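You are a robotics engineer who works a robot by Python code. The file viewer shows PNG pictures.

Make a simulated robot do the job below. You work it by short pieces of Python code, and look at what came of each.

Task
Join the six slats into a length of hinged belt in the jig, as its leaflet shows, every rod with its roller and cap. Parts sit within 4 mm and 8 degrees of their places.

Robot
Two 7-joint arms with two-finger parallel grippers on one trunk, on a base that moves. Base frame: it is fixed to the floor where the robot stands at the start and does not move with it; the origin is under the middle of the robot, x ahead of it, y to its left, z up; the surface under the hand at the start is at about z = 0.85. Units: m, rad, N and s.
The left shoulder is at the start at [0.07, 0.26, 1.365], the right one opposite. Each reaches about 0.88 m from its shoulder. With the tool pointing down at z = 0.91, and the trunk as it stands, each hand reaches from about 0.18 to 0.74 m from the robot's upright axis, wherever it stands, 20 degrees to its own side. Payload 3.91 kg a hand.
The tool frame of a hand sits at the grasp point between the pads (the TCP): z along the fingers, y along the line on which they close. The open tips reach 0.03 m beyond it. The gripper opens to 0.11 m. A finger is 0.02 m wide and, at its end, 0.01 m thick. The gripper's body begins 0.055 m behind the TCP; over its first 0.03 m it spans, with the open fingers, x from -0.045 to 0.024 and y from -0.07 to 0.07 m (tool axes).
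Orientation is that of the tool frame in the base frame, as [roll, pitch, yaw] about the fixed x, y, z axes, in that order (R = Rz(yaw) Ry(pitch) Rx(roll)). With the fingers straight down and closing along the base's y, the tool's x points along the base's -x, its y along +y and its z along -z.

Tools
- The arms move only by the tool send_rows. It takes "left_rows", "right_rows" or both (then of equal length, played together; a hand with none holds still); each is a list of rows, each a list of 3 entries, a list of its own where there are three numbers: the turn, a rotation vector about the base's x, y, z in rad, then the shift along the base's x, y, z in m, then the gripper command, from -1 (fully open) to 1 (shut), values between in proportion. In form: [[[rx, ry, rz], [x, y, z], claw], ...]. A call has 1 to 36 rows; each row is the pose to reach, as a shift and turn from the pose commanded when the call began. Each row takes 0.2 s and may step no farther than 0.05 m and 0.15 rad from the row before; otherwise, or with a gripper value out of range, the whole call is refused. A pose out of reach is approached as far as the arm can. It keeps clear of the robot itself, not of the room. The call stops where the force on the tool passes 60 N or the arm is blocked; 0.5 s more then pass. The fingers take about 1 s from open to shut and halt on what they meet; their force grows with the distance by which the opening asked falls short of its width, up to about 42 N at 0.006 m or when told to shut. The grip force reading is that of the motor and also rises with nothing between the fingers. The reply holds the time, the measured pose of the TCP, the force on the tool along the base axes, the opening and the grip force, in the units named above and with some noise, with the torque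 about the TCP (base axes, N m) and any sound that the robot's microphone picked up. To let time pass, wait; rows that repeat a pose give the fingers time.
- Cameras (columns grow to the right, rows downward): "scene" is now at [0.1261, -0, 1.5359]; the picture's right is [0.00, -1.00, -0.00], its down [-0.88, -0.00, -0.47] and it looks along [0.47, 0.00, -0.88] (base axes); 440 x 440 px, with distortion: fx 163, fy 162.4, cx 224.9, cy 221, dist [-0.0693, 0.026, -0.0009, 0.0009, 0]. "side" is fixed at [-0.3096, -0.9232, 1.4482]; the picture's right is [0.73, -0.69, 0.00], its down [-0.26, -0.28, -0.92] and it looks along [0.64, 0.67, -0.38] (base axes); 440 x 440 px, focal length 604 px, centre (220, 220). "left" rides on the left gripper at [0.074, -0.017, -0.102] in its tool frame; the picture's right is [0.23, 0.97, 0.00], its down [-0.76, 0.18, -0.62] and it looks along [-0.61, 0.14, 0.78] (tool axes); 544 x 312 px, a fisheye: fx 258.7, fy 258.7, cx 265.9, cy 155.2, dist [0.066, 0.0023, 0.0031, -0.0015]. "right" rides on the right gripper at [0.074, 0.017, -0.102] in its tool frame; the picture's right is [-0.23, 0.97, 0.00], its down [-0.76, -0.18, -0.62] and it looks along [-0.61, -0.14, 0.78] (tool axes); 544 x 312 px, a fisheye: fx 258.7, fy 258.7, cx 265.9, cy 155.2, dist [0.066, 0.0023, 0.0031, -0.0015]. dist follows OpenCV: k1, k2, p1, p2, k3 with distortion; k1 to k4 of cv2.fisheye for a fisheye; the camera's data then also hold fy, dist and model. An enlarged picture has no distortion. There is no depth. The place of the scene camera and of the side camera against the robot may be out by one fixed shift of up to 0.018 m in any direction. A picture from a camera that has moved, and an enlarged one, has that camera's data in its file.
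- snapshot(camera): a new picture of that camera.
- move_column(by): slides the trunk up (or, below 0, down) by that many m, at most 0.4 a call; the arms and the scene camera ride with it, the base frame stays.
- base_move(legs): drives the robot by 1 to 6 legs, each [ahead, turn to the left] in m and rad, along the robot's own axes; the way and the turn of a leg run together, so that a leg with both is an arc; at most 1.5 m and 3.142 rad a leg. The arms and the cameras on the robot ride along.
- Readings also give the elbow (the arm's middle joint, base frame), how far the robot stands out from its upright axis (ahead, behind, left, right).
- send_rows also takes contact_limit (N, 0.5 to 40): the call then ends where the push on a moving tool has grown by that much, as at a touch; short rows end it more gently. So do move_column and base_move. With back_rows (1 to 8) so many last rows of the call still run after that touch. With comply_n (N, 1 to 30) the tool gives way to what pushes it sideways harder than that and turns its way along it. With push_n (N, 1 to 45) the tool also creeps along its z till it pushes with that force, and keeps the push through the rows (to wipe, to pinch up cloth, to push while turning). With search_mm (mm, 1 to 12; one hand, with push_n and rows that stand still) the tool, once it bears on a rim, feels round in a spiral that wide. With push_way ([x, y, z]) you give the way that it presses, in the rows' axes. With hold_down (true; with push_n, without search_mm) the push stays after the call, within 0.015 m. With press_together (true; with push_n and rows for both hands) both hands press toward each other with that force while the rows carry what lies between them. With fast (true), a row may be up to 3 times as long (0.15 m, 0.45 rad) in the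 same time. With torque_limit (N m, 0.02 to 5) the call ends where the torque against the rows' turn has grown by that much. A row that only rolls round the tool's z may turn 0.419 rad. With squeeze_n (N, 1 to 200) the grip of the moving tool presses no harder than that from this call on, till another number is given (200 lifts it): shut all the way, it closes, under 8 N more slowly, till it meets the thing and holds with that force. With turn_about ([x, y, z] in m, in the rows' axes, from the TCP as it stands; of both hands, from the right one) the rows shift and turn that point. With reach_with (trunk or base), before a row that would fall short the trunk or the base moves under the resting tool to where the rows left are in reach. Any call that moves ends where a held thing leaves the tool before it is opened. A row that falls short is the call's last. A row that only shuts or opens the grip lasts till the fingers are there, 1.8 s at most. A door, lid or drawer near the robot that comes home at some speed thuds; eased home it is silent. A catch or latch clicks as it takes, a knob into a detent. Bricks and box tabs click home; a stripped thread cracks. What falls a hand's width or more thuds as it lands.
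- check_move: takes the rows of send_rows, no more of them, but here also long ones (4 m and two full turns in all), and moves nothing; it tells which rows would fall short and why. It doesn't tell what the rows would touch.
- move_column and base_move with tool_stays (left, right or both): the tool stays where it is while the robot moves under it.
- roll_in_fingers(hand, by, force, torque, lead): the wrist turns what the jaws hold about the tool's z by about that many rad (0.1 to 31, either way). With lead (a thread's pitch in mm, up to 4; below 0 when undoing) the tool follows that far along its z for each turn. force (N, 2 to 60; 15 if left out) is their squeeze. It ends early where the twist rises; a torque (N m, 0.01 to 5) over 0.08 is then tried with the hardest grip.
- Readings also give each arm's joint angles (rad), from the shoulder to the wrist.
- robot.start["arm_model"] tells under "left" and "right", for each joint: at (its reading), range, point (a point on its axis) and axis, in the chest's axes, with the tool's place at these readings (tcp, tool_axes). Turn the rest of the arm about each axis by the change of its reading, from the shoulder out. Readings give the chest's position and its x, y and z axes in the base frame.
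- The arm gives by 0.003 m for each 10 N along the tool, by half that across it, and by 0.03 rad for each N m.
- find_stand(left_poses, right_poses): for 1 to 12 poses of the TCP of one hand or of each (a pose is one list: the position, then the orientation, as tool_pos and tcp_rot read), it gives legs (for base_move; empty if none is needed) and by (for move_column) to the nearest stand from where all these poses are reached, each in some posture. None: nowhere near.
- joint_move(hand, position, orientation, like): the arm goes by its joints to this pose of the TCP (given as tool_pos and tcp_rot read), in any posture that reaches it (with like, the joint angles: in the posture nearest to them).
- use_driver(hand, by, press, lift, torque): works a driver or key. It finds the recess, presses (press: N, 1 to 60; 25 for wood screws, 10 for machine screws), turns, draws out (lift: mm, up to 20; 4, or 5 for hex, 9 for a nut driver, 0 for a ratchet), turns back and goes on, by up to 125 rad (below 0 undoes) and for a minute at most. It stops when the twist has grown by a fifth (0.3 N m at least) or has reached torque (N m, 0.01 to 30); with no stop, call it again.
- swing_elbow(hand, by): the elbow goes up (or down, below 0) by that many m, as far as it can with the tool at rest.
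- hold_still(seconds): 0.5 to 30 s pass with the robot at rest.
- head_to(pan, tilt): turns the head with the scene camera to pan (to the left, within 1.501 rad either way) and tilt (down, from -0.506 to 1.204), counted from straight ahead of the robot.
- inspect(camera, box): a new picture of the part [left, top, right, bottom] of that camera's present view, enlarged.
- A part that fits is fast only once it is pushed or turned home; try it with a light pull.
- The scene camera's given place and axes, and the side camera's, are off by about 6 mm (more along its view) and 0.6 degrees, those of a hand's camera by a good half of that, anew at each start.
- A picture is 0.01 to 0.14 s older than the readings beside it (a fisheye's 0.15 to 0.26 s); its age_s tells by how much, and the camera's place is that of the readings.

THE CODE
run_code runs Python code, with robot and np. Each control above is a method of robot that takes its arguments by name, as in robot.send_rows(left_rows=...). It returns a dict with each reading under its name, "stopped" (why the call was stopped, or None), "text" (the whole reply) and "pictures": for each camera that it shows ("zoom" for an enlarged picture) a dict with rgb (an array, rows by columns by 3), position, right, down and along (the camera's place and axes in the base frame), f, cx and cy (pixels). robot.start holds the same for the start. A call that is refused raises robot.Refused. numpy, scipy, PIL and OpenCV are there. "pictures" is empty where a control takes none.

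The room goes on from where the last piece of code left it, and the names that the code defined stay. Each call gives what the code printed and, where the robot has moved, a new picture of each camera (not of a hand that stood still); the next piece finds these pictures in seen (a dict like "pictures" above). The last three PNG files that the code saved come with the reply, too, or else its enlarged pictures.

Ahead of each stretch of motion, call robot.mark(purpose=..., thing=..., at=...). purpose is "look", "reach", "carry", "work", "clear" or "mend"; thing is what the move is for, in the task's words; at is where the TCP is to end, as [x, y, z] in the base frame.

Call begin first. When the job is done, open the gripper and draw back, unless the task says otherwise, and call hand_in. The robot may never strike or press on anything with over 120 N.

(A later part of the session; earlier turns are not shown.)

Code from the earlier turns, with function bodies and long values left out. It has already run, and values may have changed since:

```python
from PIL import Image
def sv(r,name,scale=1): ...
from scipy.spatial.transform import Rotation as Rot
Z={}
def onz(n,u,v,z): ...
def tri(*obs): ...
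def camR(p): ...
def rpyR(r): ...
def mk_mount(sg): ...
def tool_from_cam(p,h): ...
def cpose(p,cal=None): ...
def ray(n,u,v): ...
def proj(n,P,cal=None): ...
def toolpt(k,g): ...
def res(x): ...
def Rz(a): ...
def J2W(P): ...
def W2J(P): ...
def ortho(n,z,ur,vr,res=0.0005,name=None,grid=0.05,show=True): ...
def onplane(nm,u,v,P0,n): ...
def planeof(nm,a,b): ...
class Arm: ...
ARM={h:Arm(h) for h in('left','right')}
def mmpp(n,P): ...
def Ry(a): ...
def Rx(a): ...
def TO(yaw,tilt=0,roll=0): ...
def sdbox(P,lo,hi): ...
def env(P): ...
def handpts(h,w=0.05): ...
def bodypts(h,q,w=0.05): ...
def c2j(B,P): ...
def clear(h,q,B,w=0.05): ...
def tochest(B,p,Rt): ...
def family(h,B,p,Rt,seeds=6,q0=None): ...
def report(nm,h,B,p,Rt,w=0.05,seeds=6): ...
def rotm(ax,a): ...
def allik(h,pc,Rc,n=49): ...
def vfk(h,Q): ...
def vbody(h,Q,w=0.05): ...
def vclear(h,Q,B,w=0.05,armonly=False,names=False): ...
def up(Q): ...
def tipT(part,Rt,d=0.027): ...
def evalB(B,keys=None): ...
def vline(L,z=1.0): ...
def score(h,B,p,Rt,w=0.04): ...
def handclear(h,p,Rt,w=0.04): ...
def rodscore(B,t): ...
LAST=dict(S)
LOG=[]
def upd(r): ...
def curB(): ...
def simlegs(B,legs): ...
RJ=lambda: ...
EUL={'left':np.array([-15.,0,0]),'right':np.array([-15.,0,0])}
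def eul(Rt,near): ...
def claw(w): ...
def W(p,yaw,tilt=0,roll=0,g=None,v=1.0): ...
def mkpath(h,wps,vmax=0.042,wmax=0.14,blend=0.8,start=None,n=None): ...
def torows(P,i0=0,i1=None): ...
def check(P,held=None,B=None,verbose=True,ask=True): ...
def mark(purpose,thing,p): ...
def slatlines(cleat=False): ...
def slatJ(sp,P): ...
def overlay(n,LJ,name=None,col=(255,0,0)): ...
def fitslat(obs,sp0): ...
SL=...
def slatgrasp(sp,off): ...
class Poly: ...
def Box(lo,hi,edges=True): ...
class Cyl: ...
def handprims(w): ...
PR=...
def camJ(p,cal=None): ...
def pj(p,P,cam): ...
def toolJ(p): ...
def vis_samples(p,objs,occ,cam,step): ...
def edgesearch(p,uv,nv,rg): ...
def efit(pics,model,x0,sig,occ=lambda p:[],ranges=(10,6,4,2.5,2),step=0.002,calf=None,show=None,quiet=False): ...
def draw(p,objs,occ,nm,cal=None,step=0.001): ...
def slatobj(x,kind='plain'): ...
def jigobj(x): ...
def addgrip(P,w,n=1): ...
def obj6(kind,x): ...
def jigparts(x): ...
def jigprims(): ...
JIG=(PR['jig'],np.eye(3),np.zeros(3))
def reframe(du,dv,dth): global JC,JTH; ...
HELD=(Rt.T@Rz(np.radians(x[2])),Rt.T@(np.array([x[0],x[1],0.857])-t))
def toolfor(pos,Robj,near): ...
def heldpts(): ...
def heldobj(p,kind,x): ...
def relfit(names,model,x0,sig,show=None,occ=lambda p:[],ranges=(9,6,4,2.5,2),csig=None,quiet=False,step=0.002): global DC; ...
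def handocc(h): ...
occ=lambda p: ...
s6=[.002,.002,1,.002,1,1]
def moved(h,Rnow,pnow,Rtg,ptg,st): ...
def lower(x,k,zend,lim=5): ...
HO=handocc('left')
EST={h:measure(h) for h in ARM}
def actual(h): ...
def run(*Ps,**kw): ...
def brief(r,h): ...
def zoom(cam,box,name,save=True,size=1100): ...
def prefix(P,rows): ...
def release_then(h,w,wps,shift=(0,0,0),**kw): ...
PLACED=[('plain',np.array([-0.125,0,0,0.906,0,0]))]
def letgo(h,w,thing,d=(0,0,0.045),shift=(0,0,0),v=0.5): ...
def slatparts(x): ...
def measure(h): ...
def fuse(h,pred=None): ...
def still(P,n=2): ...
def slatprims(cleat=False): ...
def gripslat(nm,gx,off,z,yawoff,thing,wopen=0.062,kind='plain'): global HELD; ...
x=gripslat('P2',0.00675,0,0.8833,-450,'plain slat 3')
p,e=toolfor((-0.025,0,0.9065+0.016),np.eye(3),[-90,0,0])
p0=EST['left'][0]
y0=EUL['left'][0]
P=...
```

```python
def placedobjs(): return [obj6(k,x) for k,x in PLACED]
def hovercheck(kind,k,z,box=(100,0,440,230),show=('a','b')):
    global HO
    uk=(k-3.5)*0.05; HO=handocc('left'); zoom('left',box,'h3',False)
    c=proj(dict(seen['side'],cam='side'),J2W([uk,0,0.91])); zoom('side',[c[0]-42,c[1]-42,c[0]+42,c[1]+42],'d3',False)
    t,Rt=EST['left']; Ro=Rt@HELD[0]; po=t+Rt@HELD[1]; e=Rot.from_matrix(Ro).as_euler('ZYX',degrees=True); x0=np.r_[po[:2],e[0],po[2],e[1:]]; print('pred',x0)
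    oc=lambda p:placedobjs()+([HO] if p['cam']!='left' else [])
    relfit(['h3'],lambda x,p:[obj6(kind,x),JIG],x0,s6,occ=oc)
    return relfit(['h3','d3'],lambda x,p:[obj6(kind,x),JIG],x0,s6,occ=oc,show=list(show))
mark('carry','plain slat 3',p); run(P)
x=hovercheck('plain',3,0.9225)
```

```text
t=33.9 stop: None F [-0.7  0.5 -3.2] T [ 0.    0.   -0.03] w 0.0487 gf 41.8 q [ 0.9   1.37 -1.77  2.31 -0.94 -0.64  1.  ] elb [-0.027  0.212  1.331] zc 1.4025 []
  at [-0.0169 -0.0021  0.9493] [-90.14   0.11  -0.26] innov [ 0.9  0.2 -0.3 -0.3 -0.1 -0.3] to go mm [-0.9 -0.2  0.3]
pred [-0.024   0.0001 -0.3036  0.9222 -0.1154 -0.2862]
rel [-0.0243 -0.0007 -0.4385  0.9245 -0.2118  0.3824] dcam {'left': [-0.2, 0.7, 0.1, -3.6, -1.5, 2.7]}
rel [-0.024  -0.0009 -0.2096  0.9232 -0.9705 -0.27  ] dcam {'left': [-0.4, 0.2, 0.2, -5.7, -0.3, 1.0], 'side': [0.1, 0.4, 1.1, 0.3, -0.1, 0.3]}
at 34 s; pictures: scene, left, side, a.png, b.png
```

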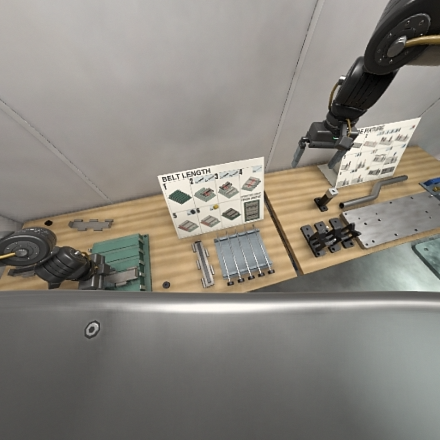

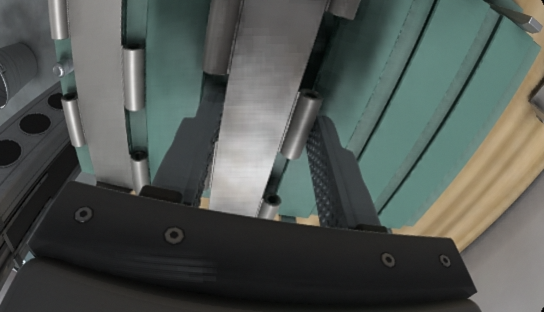

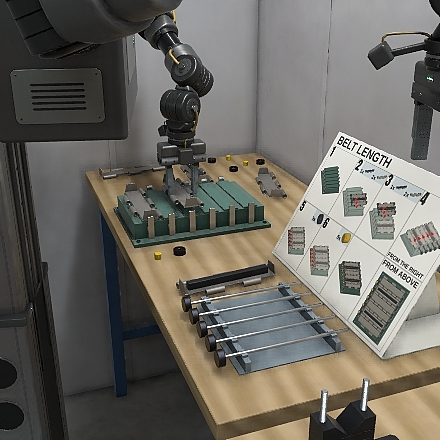

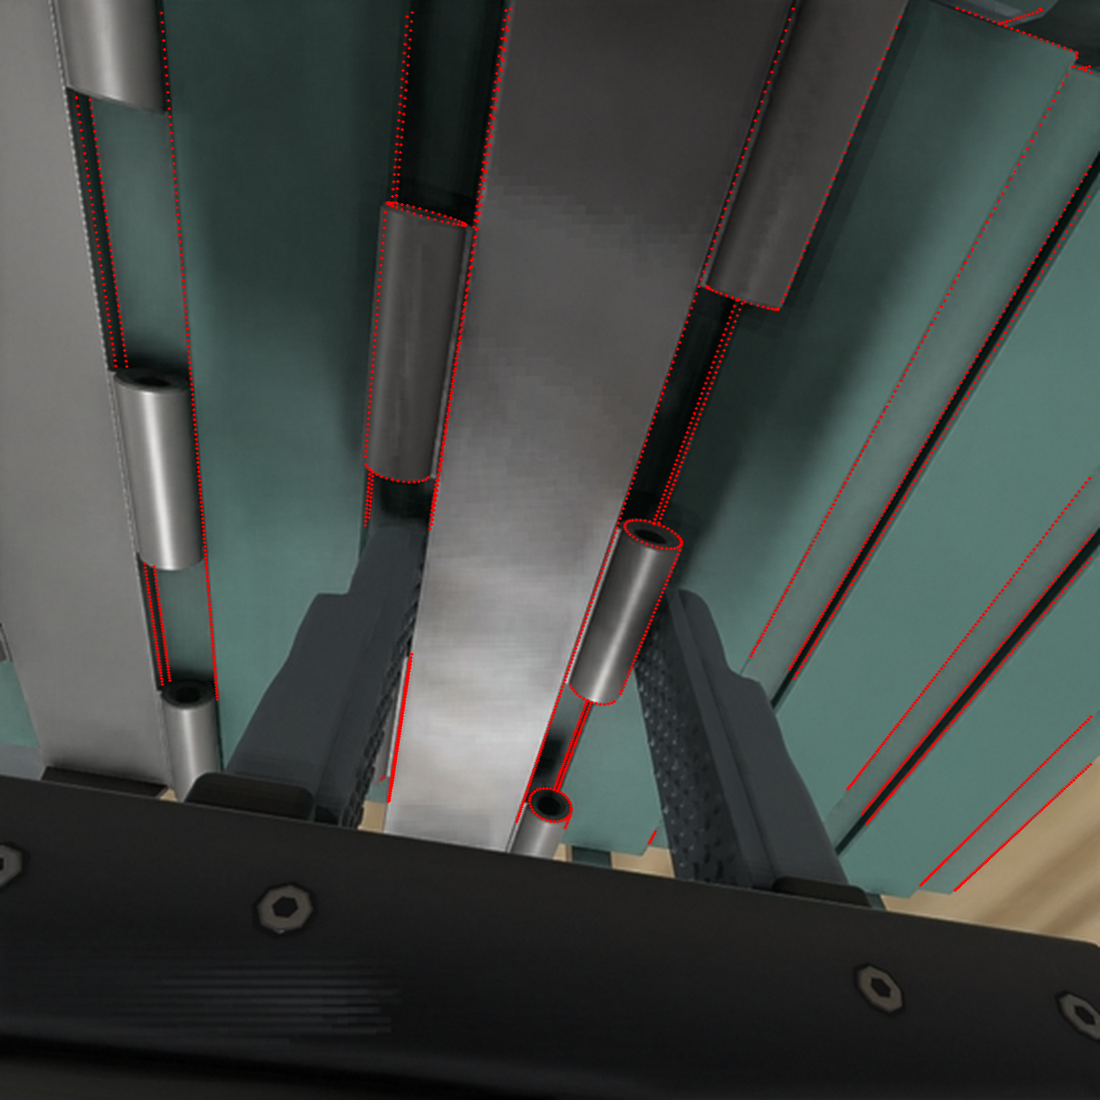

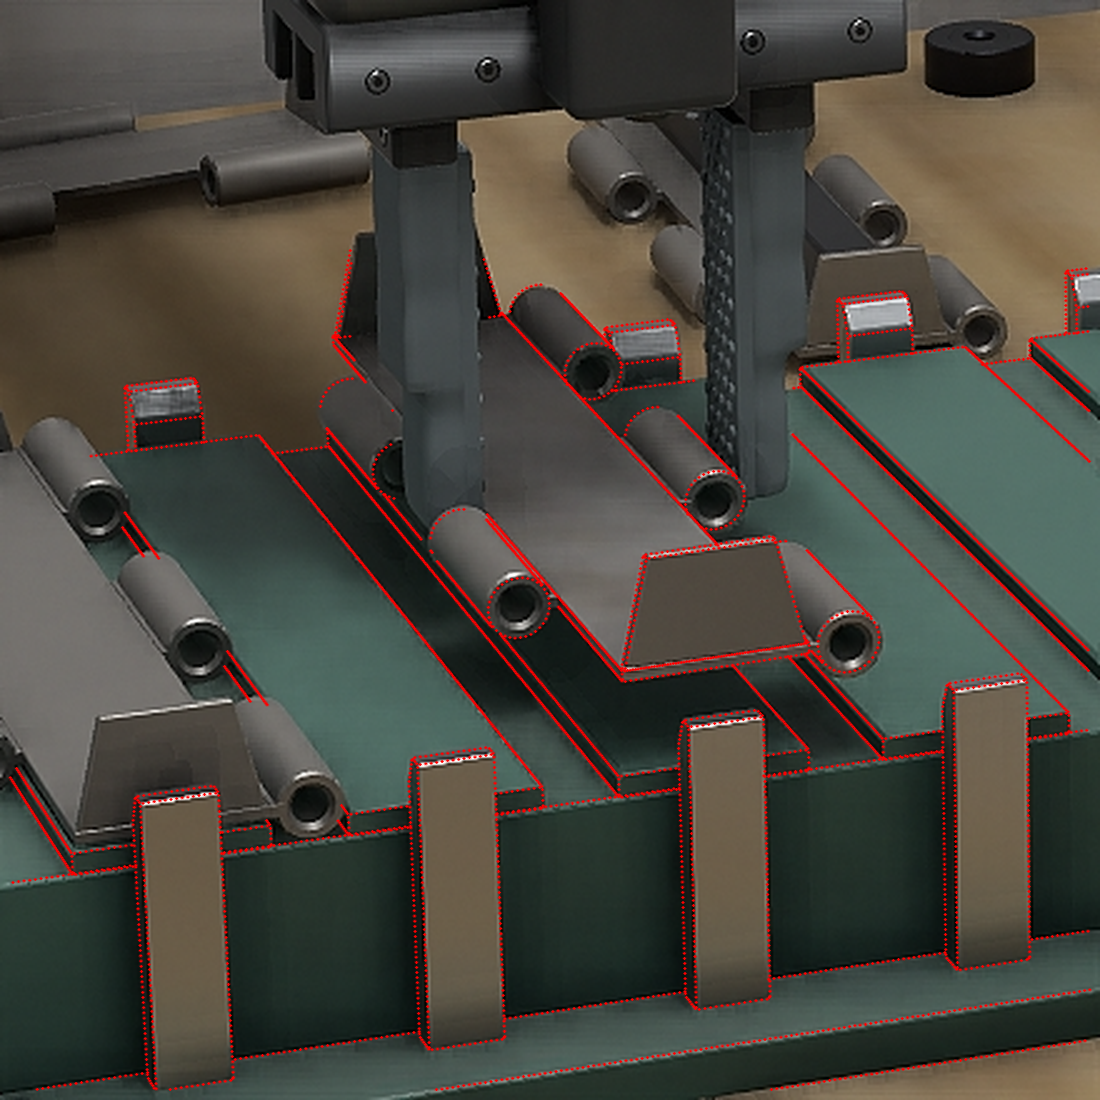

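```python
def setdown(kind,k,x,thing,zend=0.9058,show='a'):
    global HO
    x=x.copy(); x[4]=0; P,p2=lower(x,k,zend); mark('carry',thing,p2); r=run(P,contact_limit=6)
    uk=(k-3.5)*0.05; HO=handocc('left'); zoom('left',(100,0,440,230),'h3',False)
    c=proj(dict(seen['side'],cam='side'),J2W([uk,0,0.91])); zoom('side',[c[0]-42,c[1]-42,c[0]+42,c[1]+42],'d3',False)
    oc=lambda p:placedobjs()+([HO] if p['cam']!='left' else [])
    return relfit(['h3','d3'],lambda x,p:[obj6(kind,x),JIG],[uk,0,0,max(zend,0.907),0,0],s6,occ=oc,show=[None,show])
x=setdown('plain',3,x,'plain slat 3',0.9062)
```

```text
6 [-0.0179 -0.0013  0.9322]
 t=35.9 stop: stopped in row 6 (left hand): the force on the tool changed by as much as was asked; the commanded pose now lies on the row's line, as far along as the tool got F [ 0.4  0.3 -3.7] T [-0.01 -0.   -0.03] w 0.0487 gf 41.2 q [ 0.86  1.34 -1.78  2.27 -0.89 -0.66  0.97] elb [-0.025  0.208  1.32 ] zc 1.4024 []
  at [-0.0179 -0.0017  0.9354] [-89.74   0.4   -0.03] innov [0. 0. 0. 0. 0. 0.] to go mm [-0.   0.4 -3.2]
rel [-0.0256 -0.0004  0.2839  0.908  -1.216  -0.7451] dcam {'left': [-0.9, -0.1, 1.0, -1.9, -0.6, 1.3], 'side': [0.1, 0.4, 1.1, 0.3, -0.1, 0.1]}
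at 36 s; pictures: scene, left, side, a.png
```

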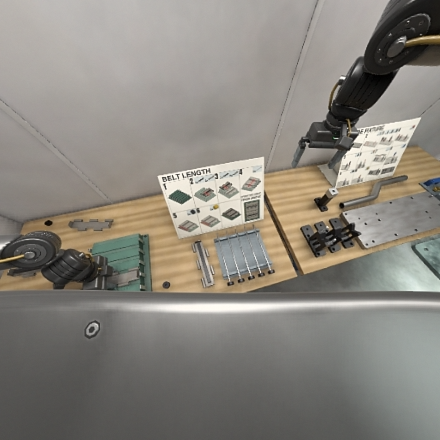

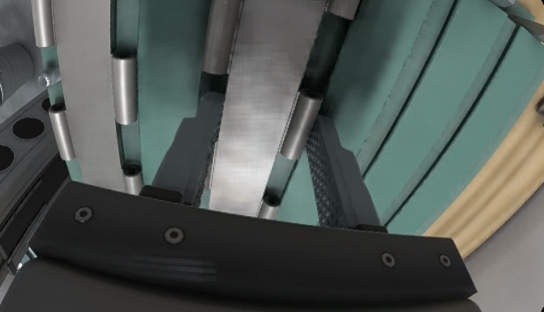

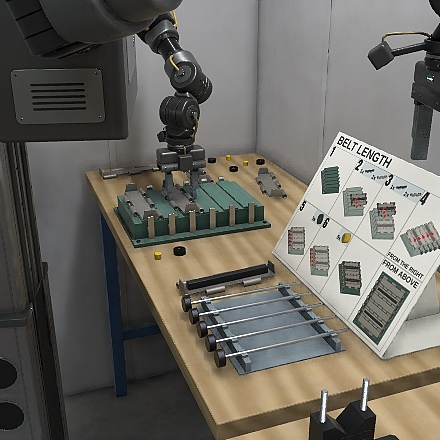

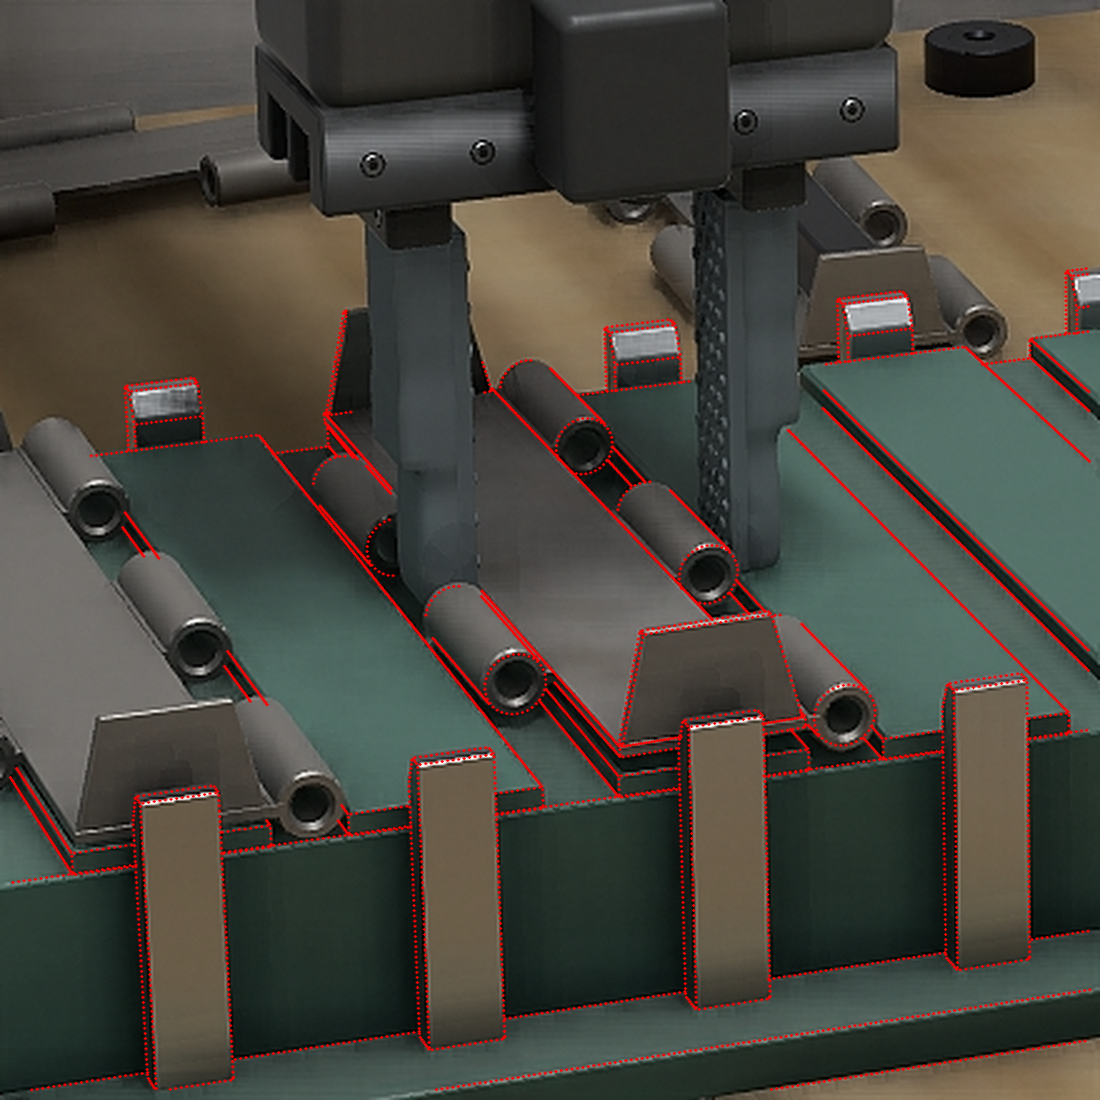

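```python
letgo('left',0.055,'plain slat 3',shift=np.array((0.0005,0,-0.0007)))
PLACED.append(('plain',np.array([-0.025,0,0,0.9065,0,0])))
zoom('side',[175,150,225,200],'dC1',False)
xx=efit(['sall','dC1','h1w'],lambda x,p:[slatobj(x,'cleat')],[0.1205,0.340,-2,0.856],[.003,.003,1,.0003],occ=lambda p:[JIG]+([handocc('left')] if p['cam']=='side' else []),ranges=(6,4,2.5,2)); SL['C1']=xx[:3]
g=slatJ(SL['C1'],np.array([0,0,0.])); g[2]=0.8935; yaw=SL['C1'][2]-90
P=mkpath('left',[W((g[0]-0.02,g[1]-0.05,0.985),yaw,g=0.04),W(g+[0,0,0.035],yaw)]); still(P); check(P)
mark('reach','cleated slat 2',g+[0,0,0.035]); run(P)
zoom('left',[130,0,410,230],'h1',False)
x=efit(['h1'],lambda x,p:[slatobj(x,'cleat')],np.r_[SL['C1'],0.8566],[.003,.003,1,.001],show=['a'],ranges=(14,10,6,4,2.5,2))
def jigcheck(show='b',free=None):
    zoom('side',[112,130,272,290],'dall',False); zoom('side',[112,160,200,248],'dn',False); zoom('side',[180,160,268,248],'df',False)
    oc=lambda p:[handocc(h) for h in ARM]
    n=len(PLACED)
    x=relfit(['dn','df'],lambda x,p:[obj6(k,np.r_[x[4*i:4*i+4],0,0]) for i,(k,_) in enumerate(PLACED)]+[JIG],np.concatenate([a[:4] for _,a in PLACED]),[.002,.001,.5,.001]*n,occ=oc,ranges=(5,3,2,2),quiet=True,step=0.003)
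    for i,(k,a) in enumerate(PLACED): a[:4]=x[4*i:4*i+4]; print(k,np.round(a[:4]*[1e3,1e3,1,1e3],2))
    if show: Image.fromarray(Z['dall']['rgb']).resize((1100,1100),Image.LANCZOS).save(show+'.png')
jigcheck()
```

```text
t=37.8 stop: None F [-0.8  0.3 -0.4] T [-0.02  0.    0.  ] w 0.0546 gf 0.1 q [ 0.95  1.4  -1.73  2.4  -1.07 -0.62  1.11] elb [-0.034  0.219  1.341] zc 1.4025 []
  at [-0.017  -0.0017  0.979 ] [-89.74   0.4   -0.03] innov [ 0.4  0.1 -0.7 -0.  -0.   0. ] to go mm [-0.4 -0.1  0.7]
fit [ 0.1211  0.3407 -2.6564  0.8558] sd [0.0001 0.0001 0.0764 0.0001] n 2105 rms 0.49
left rows 14 nmin (9, 9) arm best/track/worst [('0.122', 'wallL', '11'), ('0.108', 'wallL', '11'), ('0.089', 'wallL', '11')] hand ('0.059', 'wallL', '11') held ('9', '', '0') qend [ 0.31  1.31 -0.75  0.75 -1.1   0.13 -0.43] j7 -0.43..1.05 | every row is in reach
 t=41.5 stop: None F [-0.3  0.1 -0.6] T [-0.03  0.02 -0.02] w 0.0397 gf 0.1 q [ 0.85  1.38 -1.73  0.9  -0.76  0.38 -0.09] elb [-0.034  0.215  1.335] zc 1.4048 []
  at [0.1209 0.341  0.9273] [-92.89   0.29  -0.03] innov [-0.3  0.3 -1.2  0.3  0.  -0.2] to go mm [ 0.3 -0.3  1.2]
fit [ 0.1267  0.3391 -2.5847  0.8556] sd [0.     0.0001 0.0402 0.0003] n 759 rms 0.47
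plain [-124.53   -0.09   -0.11  906.68]
plain [-25.63  -0.35   0.13 906.51]
at 42 s; pictures: scene, left, side, a.png, b.png
```

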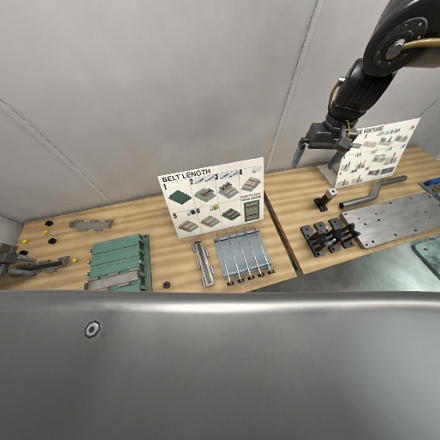

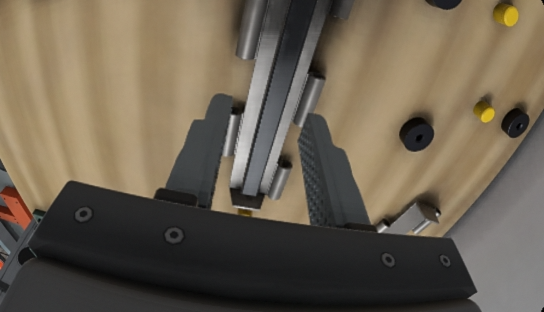

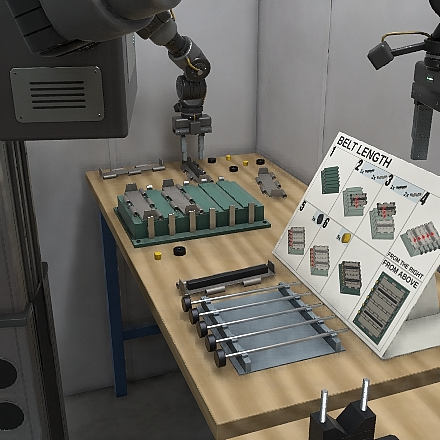

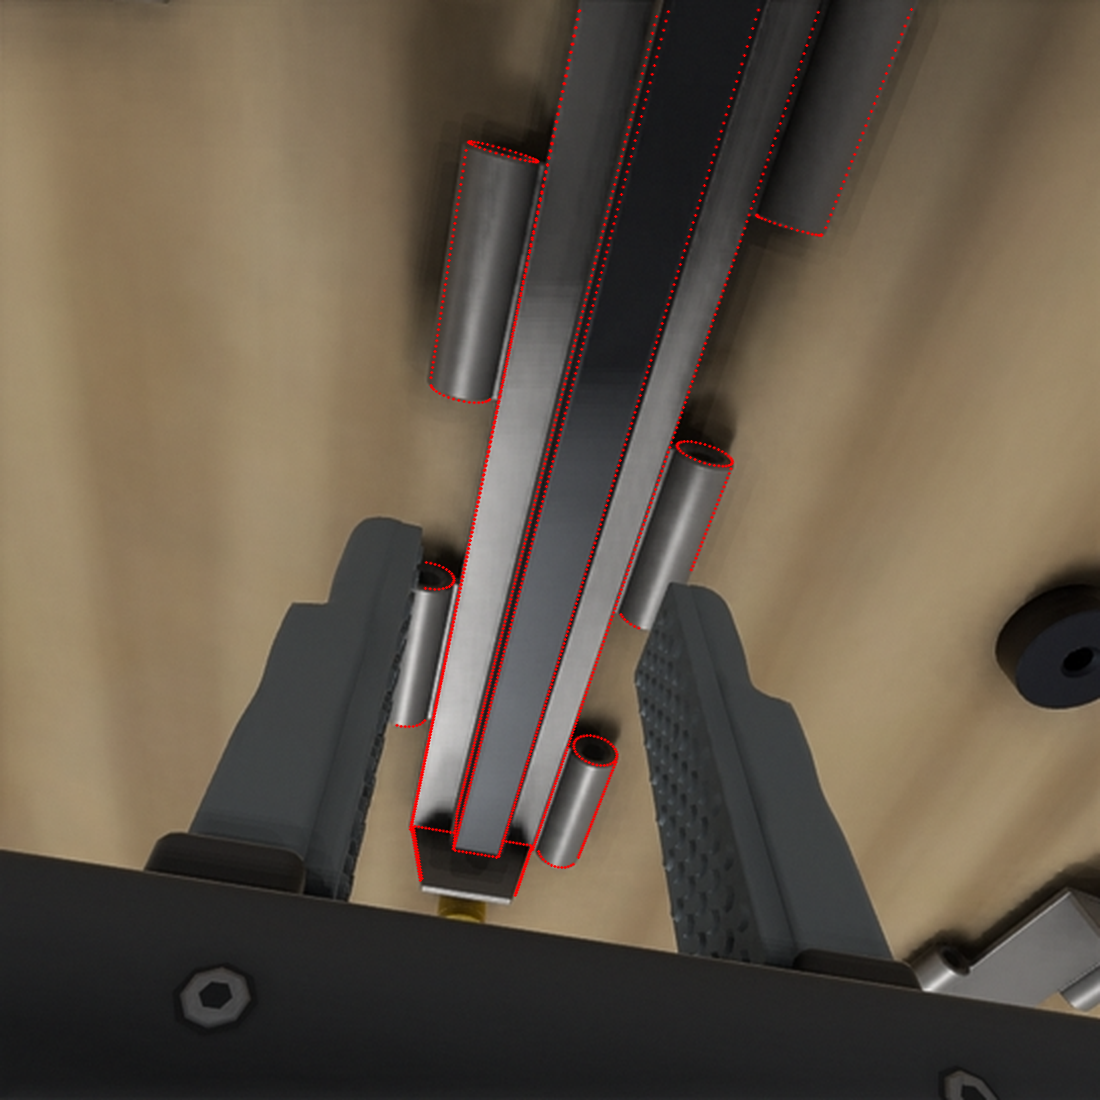

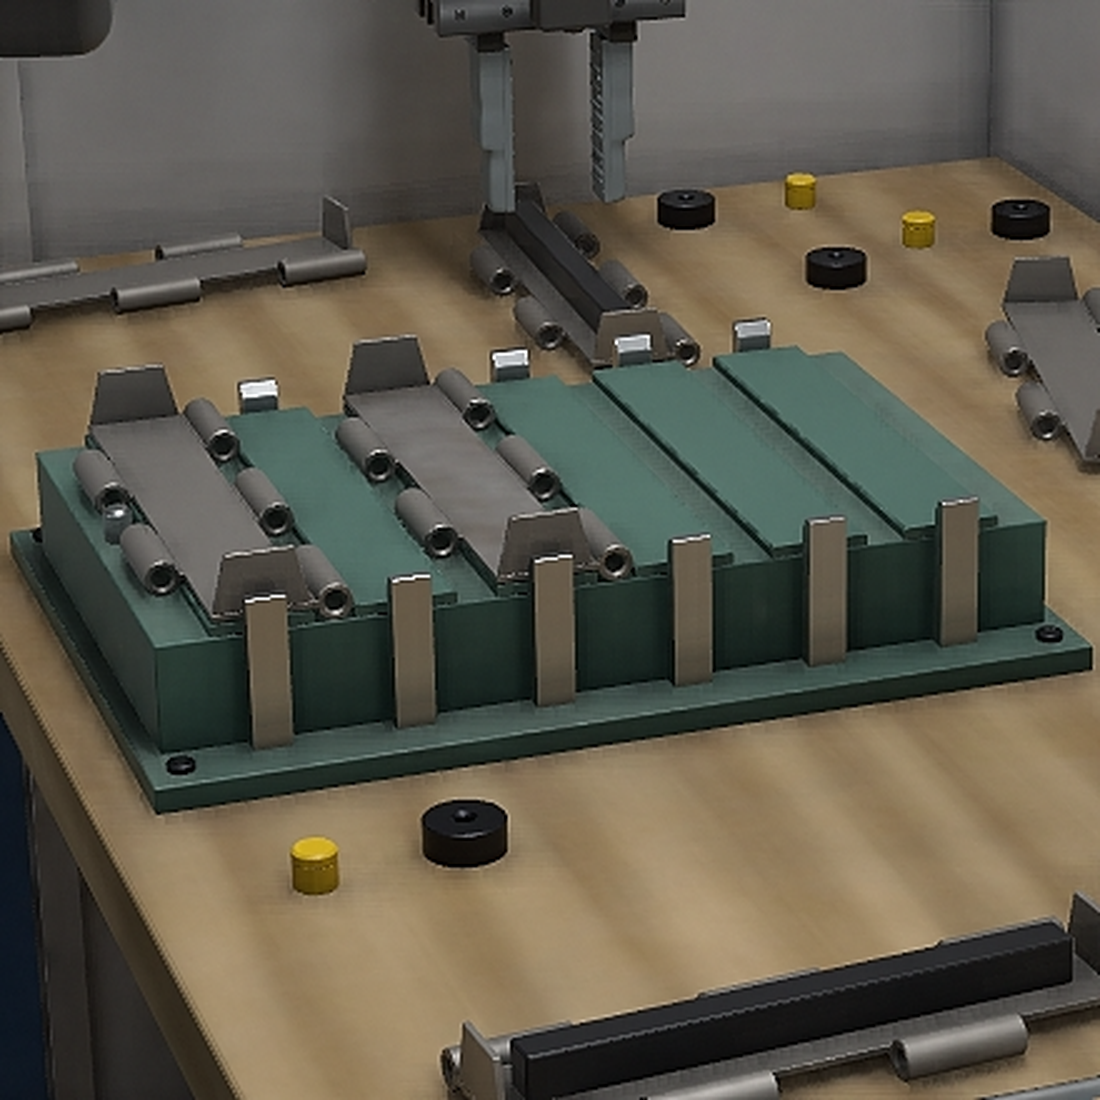

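```python
zoom('left',[380,0,544,170],'lsmall',False)
SL['C1']=x[:3].copy()
x=gripslat('C1',0,0,0.8938,-90,'cleated slat 2',wopen=0.028,kind='cleat')
p,e=toolfor((-0.075,0,0.9065+0.017),np.eye(3),[-90,0,0]); print(p,e)
p0=EST['left'][0]; y0=EUL['left'][0]
P=mkpath('left',[W(p0+[0,0,0.03],y0,v=0.5),W(p0+[-0.02,-0.03,0.10],y0),W(p+[0.01,0.03,0.04],*e),W(p+[0,0,0.02],*e),W(p,*e,v=0.4)]); still(P); check(P,heldpts())
mark('carry','cleated slat 2',p); run(P)
def hovercheck(kind,k,box=(60,0,480,230),show=('a','b'),z=None):
    global HO
    uk=(k-3.5)*0.05; HO=handocc('left'); zoom('left',box,'h3',False)
    c=proj(dict(seen['side'],cam='side'),J2W([uk,0,0.91])); zoom('side',[c[0]-42,c[1]-42,c[0]+42,c[1]+42],'d3',False)
    t,Rt=EST['left']; Ro=Rt@HELD[0]; po=t+Rt@HELD[1]; e=Rot.from_matrix(Ro).as_euler('ZYX',degrees=True); x0=np.r_[po[:2],e[0],po[2],e[1:]]; print('pred',x0)
    nb=[i for i,(_,a) in enumerate(PLACED) if abs(a[0]-uk)<0.06]
    oc=lambda p:[obj6(*PLACED[i]) for i in range(len(PLACED)) if i not in nb]+([HO] if p['cam']!='left' else [])
    model=lambda x,p:[obj6(kind,x[:6]),JIG]+[obj6(PLACED[i][0],np.r_[x[6+3*j:9+3*j],0.9065,0,0]) for j,i in enumerate(nb)]
    x=relfit(['h3','d3'],model,np.concatenate([x0]+[PLACED[i][1][:3] for i in nb]),s6+[.0005,.0007,.2]*len(nb),occ=oc,show=list(show))
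    for j,i in enumerate(nb): PLACED[i][1][:3]=x[6+3*j:9+3*j]
    return x[:6]
x=hovercheck('cleat',2)
```

```text
t=43.4 stop: None F [-0.1 -0.4  0. ] T [-0.01 -0.   -0.04] w 0.0138 gf 42.0 q [ 0.78  1.27 -1.74  0.74 -0.7   0.46 -0.07] elb [-0.016  0.198  1.3  ] zc 1.4048 []
  at [0.1256 0.3394 0.894 ] [-92.6   -0.34  -0.38] innov [-1.   0.3  0.2 -0.3  0.4 -0. ] to go mm [ 1.  -0.3 -0.2]
fit [ 0.1259  0.3398 -2.4738  0.8583] sd [0.0001 0.0001 0.0621 0.0003] n 359 rms 0.47
held [0.0006 0.0005 0.0374]
[-0.0752 -0.0004  0.9609] [-90.1312  -0.3438  -0.3777]
left rows 18 nmin (13, 2) arm best/track/worst [('0.123', 'wallL', '0'), ('0.122', 'wallL', '0'), ('0.098', 'wallL', '1')] hand ('0.06', 'wallL', '0') held ('0.013', 'jig', '15') qend [-0.18  1.36 -0.68  2.43 -1.1  -0.77  0.99] j7 -0.10..1.01 | every row is in reach
 t=45.4 stop: stopped in row 8 (left hand): the held thing left the tool; the commanded pose is now the measured one F [ 0.1  0.1 -0.2] T [-0.01 -0.    0.01] w 0.0 gf 32.4 q [ 0.91  1.69 -1.6   1.61 -0.88  0.04  0.16] elb [-0.113  0.253  1.405] zc 1.3988 []
  at [0.0753 0.2564 0.9933] [-92.09   0.23   0.38] innov [0. 0. 0. 0. 0. 0.] to go mm [-150.5 -256.8  -32.4]
pred [ 0.076   0.2571 -1.9611  0.9559 -0.7568  0.5712]
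rel [ 0.0749  0.2561 -1.1918  0.9555 -0.2437 -0.3791 -0.1244  0.0004 -0.1007 -0.0256 -0.0005  0.1576] dcam {'left': [-2.2, 3.1, -0.5, -7.7, -5.0, -1.3], 'side': [-0.2, 0.1, 0.3, 0.0, 0.1, 0.0]}
at 45 s; pictures: scene, left, side, a.png, b.png
```

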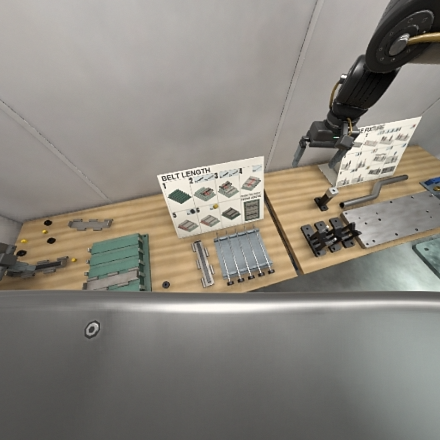

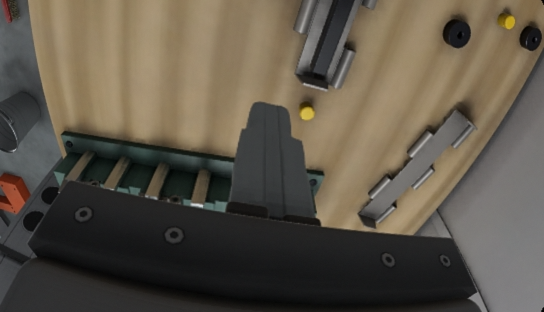

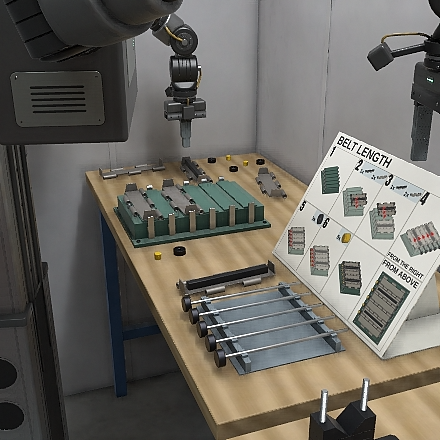

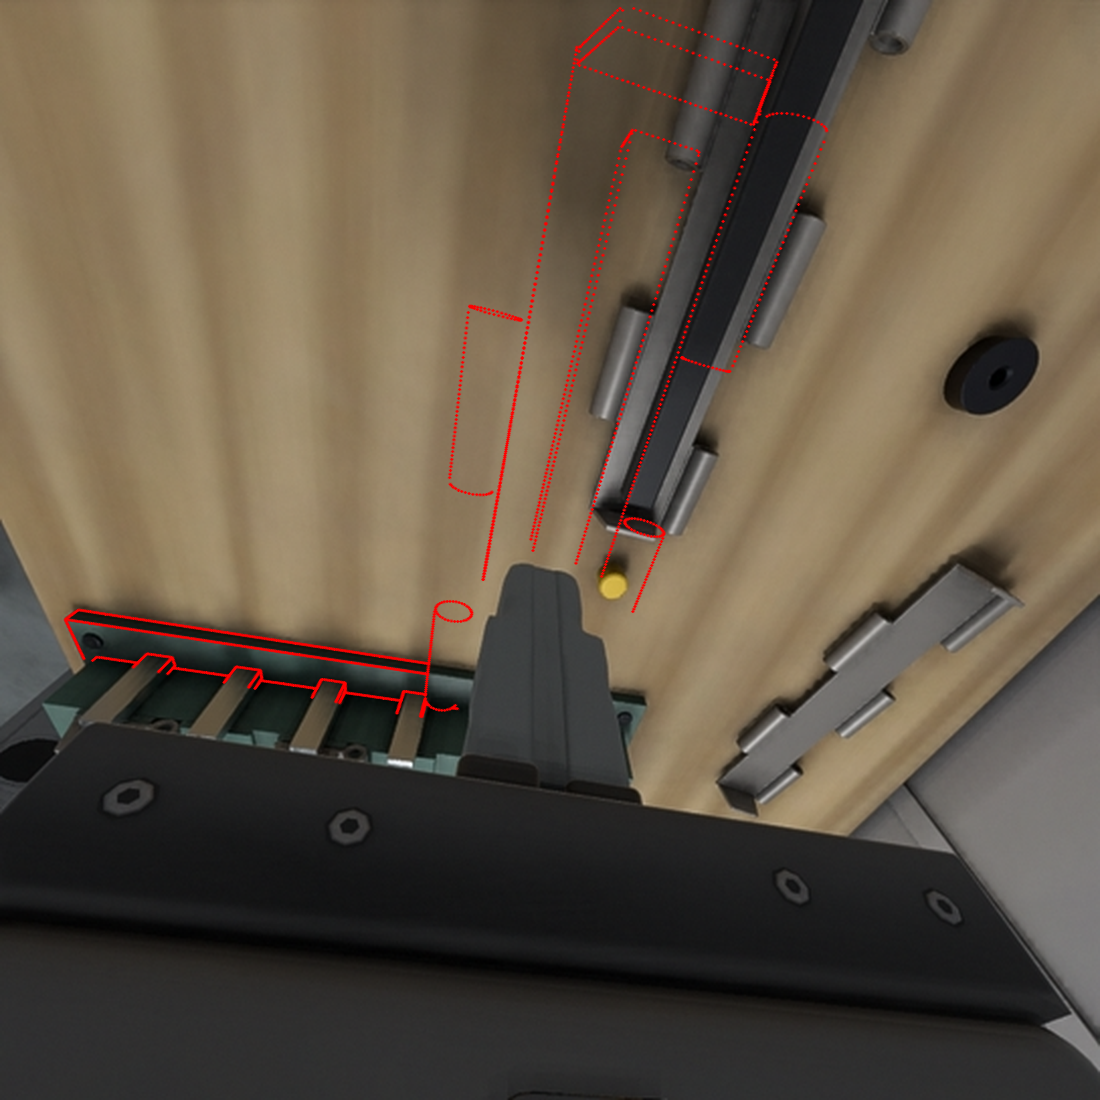

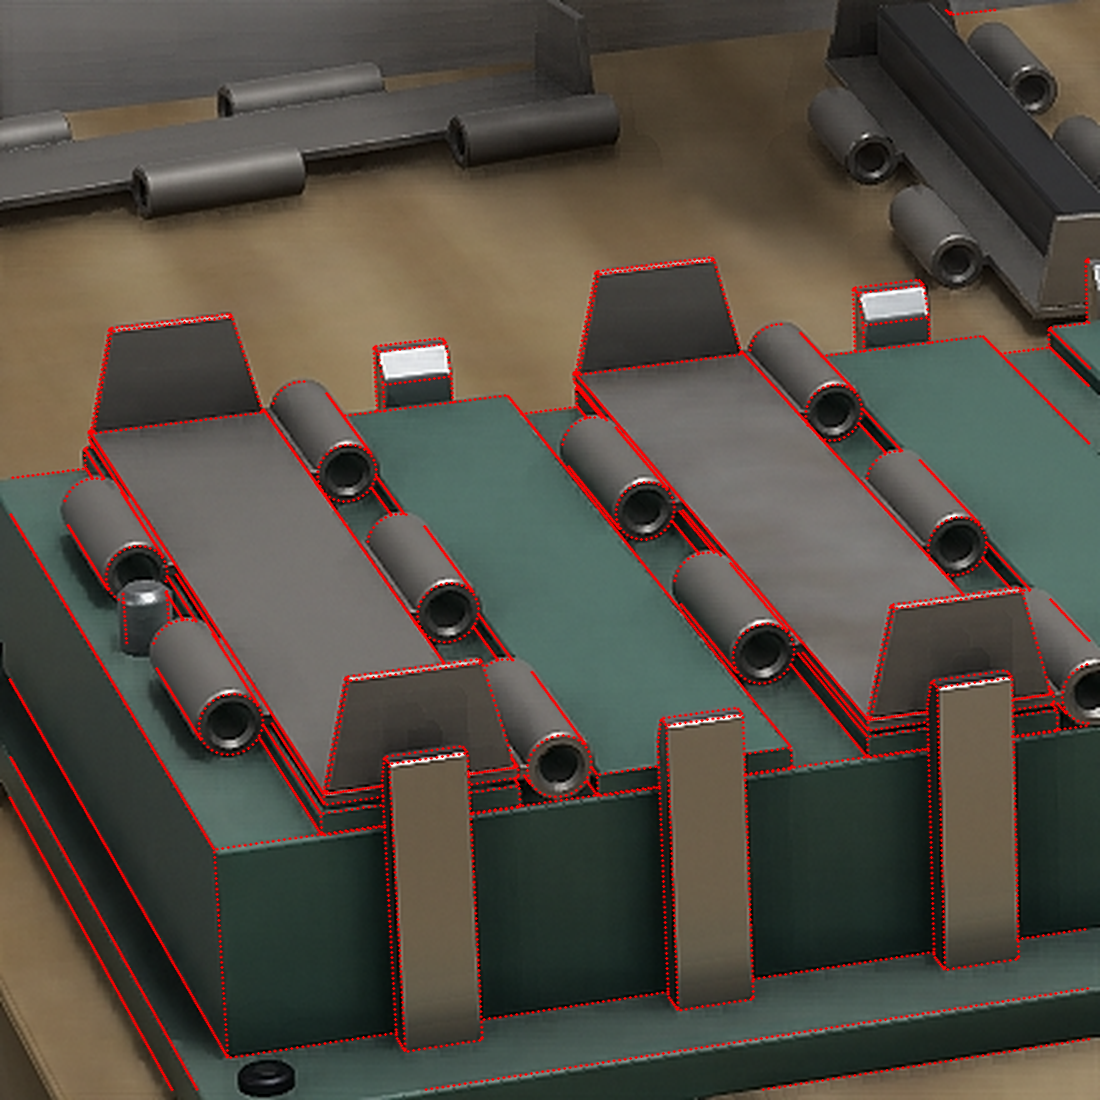

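```python
draw('h2',[slatobj([0.1259,0.3398,-2.4738,0.8566],'cleat')],[],'a')
print(LOG[-1]['text'])
zoom('left',[250,0,400,130],'hC1',False); zoom('side',[175,150,225,200],'dC1',False)
xx=efit(['hC1'],lambda x,p:[slatobj(x,'cleat')],[0.126,0.339,-2.5,0.856],[.005,.005,2,.0005],ranges=(25,14,8,4,2.5,2),show=['b'])
xx=efit(['dC1'],lambda x,p:[slatobj(x,'cleat')],xx,[.005,.005,2,.0005],occ=lambda p:[JIG],ranges=(14,8,4,2.5,2),show=['c'])
```

```text
clock: 45.4
left_tool_pos: [0.7691, 0.3693, 0.9933]
left_tcp_rot: [3.135, -0.004, 1.135]
left_contact_force: [0.1, 0.1, -0.2]
left_wrist_torque: [-0.01, 0.0, 0.01]
left_grip_width: 0.0
left_finger_force: 32.4
left_joint angles: [0.913, 1.689, -1.597, 1.607, -0.883, 0.045, 0.164]
left_elbow: [0.594, 0.4391, 1.4054]
right_tool_pos: [0.3909, -0.5814, 1.2253]
right_tcp_rot: [-3.14, 0.001, 2.476]
right_contact_force: [-0.3, -0.4, -0.2]
right_wrist_torque: [0.0, 0.01, -0.01]
right_grip_width: 0.1099
right_finger_force: 0.0
right_joint angles: [1.929, 0.658, -1.831, 1.784, -1.477, 0.267, 2.672]
right_elbow: [0.1586, -0.6286, 1.5025]
left joints allow a turn about the tool's z of: [3.142, -2.793]
trunk travel left (down, up): [-0.909, 0.031]
robot x, y, heading: [0.1523, -0.0283, -0.665]
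stands out: [0.578, 0.284, 0.79, 0.541]
chest position: [0.1558, -0.0316, 1.3988]
chest axes: [[0.7874, -0.6164, -0.0012], [0.6164, 0.7874, -0.0013], [0.0017, 0.0003, 1.0]]
head pan, tilt: [0.002, 1.079]
stopped in row 8 (left hand): the held thing left the tool; the commanded pose is now the measured one
fit [ 0.1263  0.3466 -2.4959  0.8554] sd [0.0001 0.0001 0.0948 0.0003] n 457 rms 0.48
fit [ 0.1228  0.3414 -3.2247  0.8557] sd [0.0004 0.0013 0.0457 0.0004] n 872 rms 0.49
at 45 s; pictures: a.png, b.png, c.png
```

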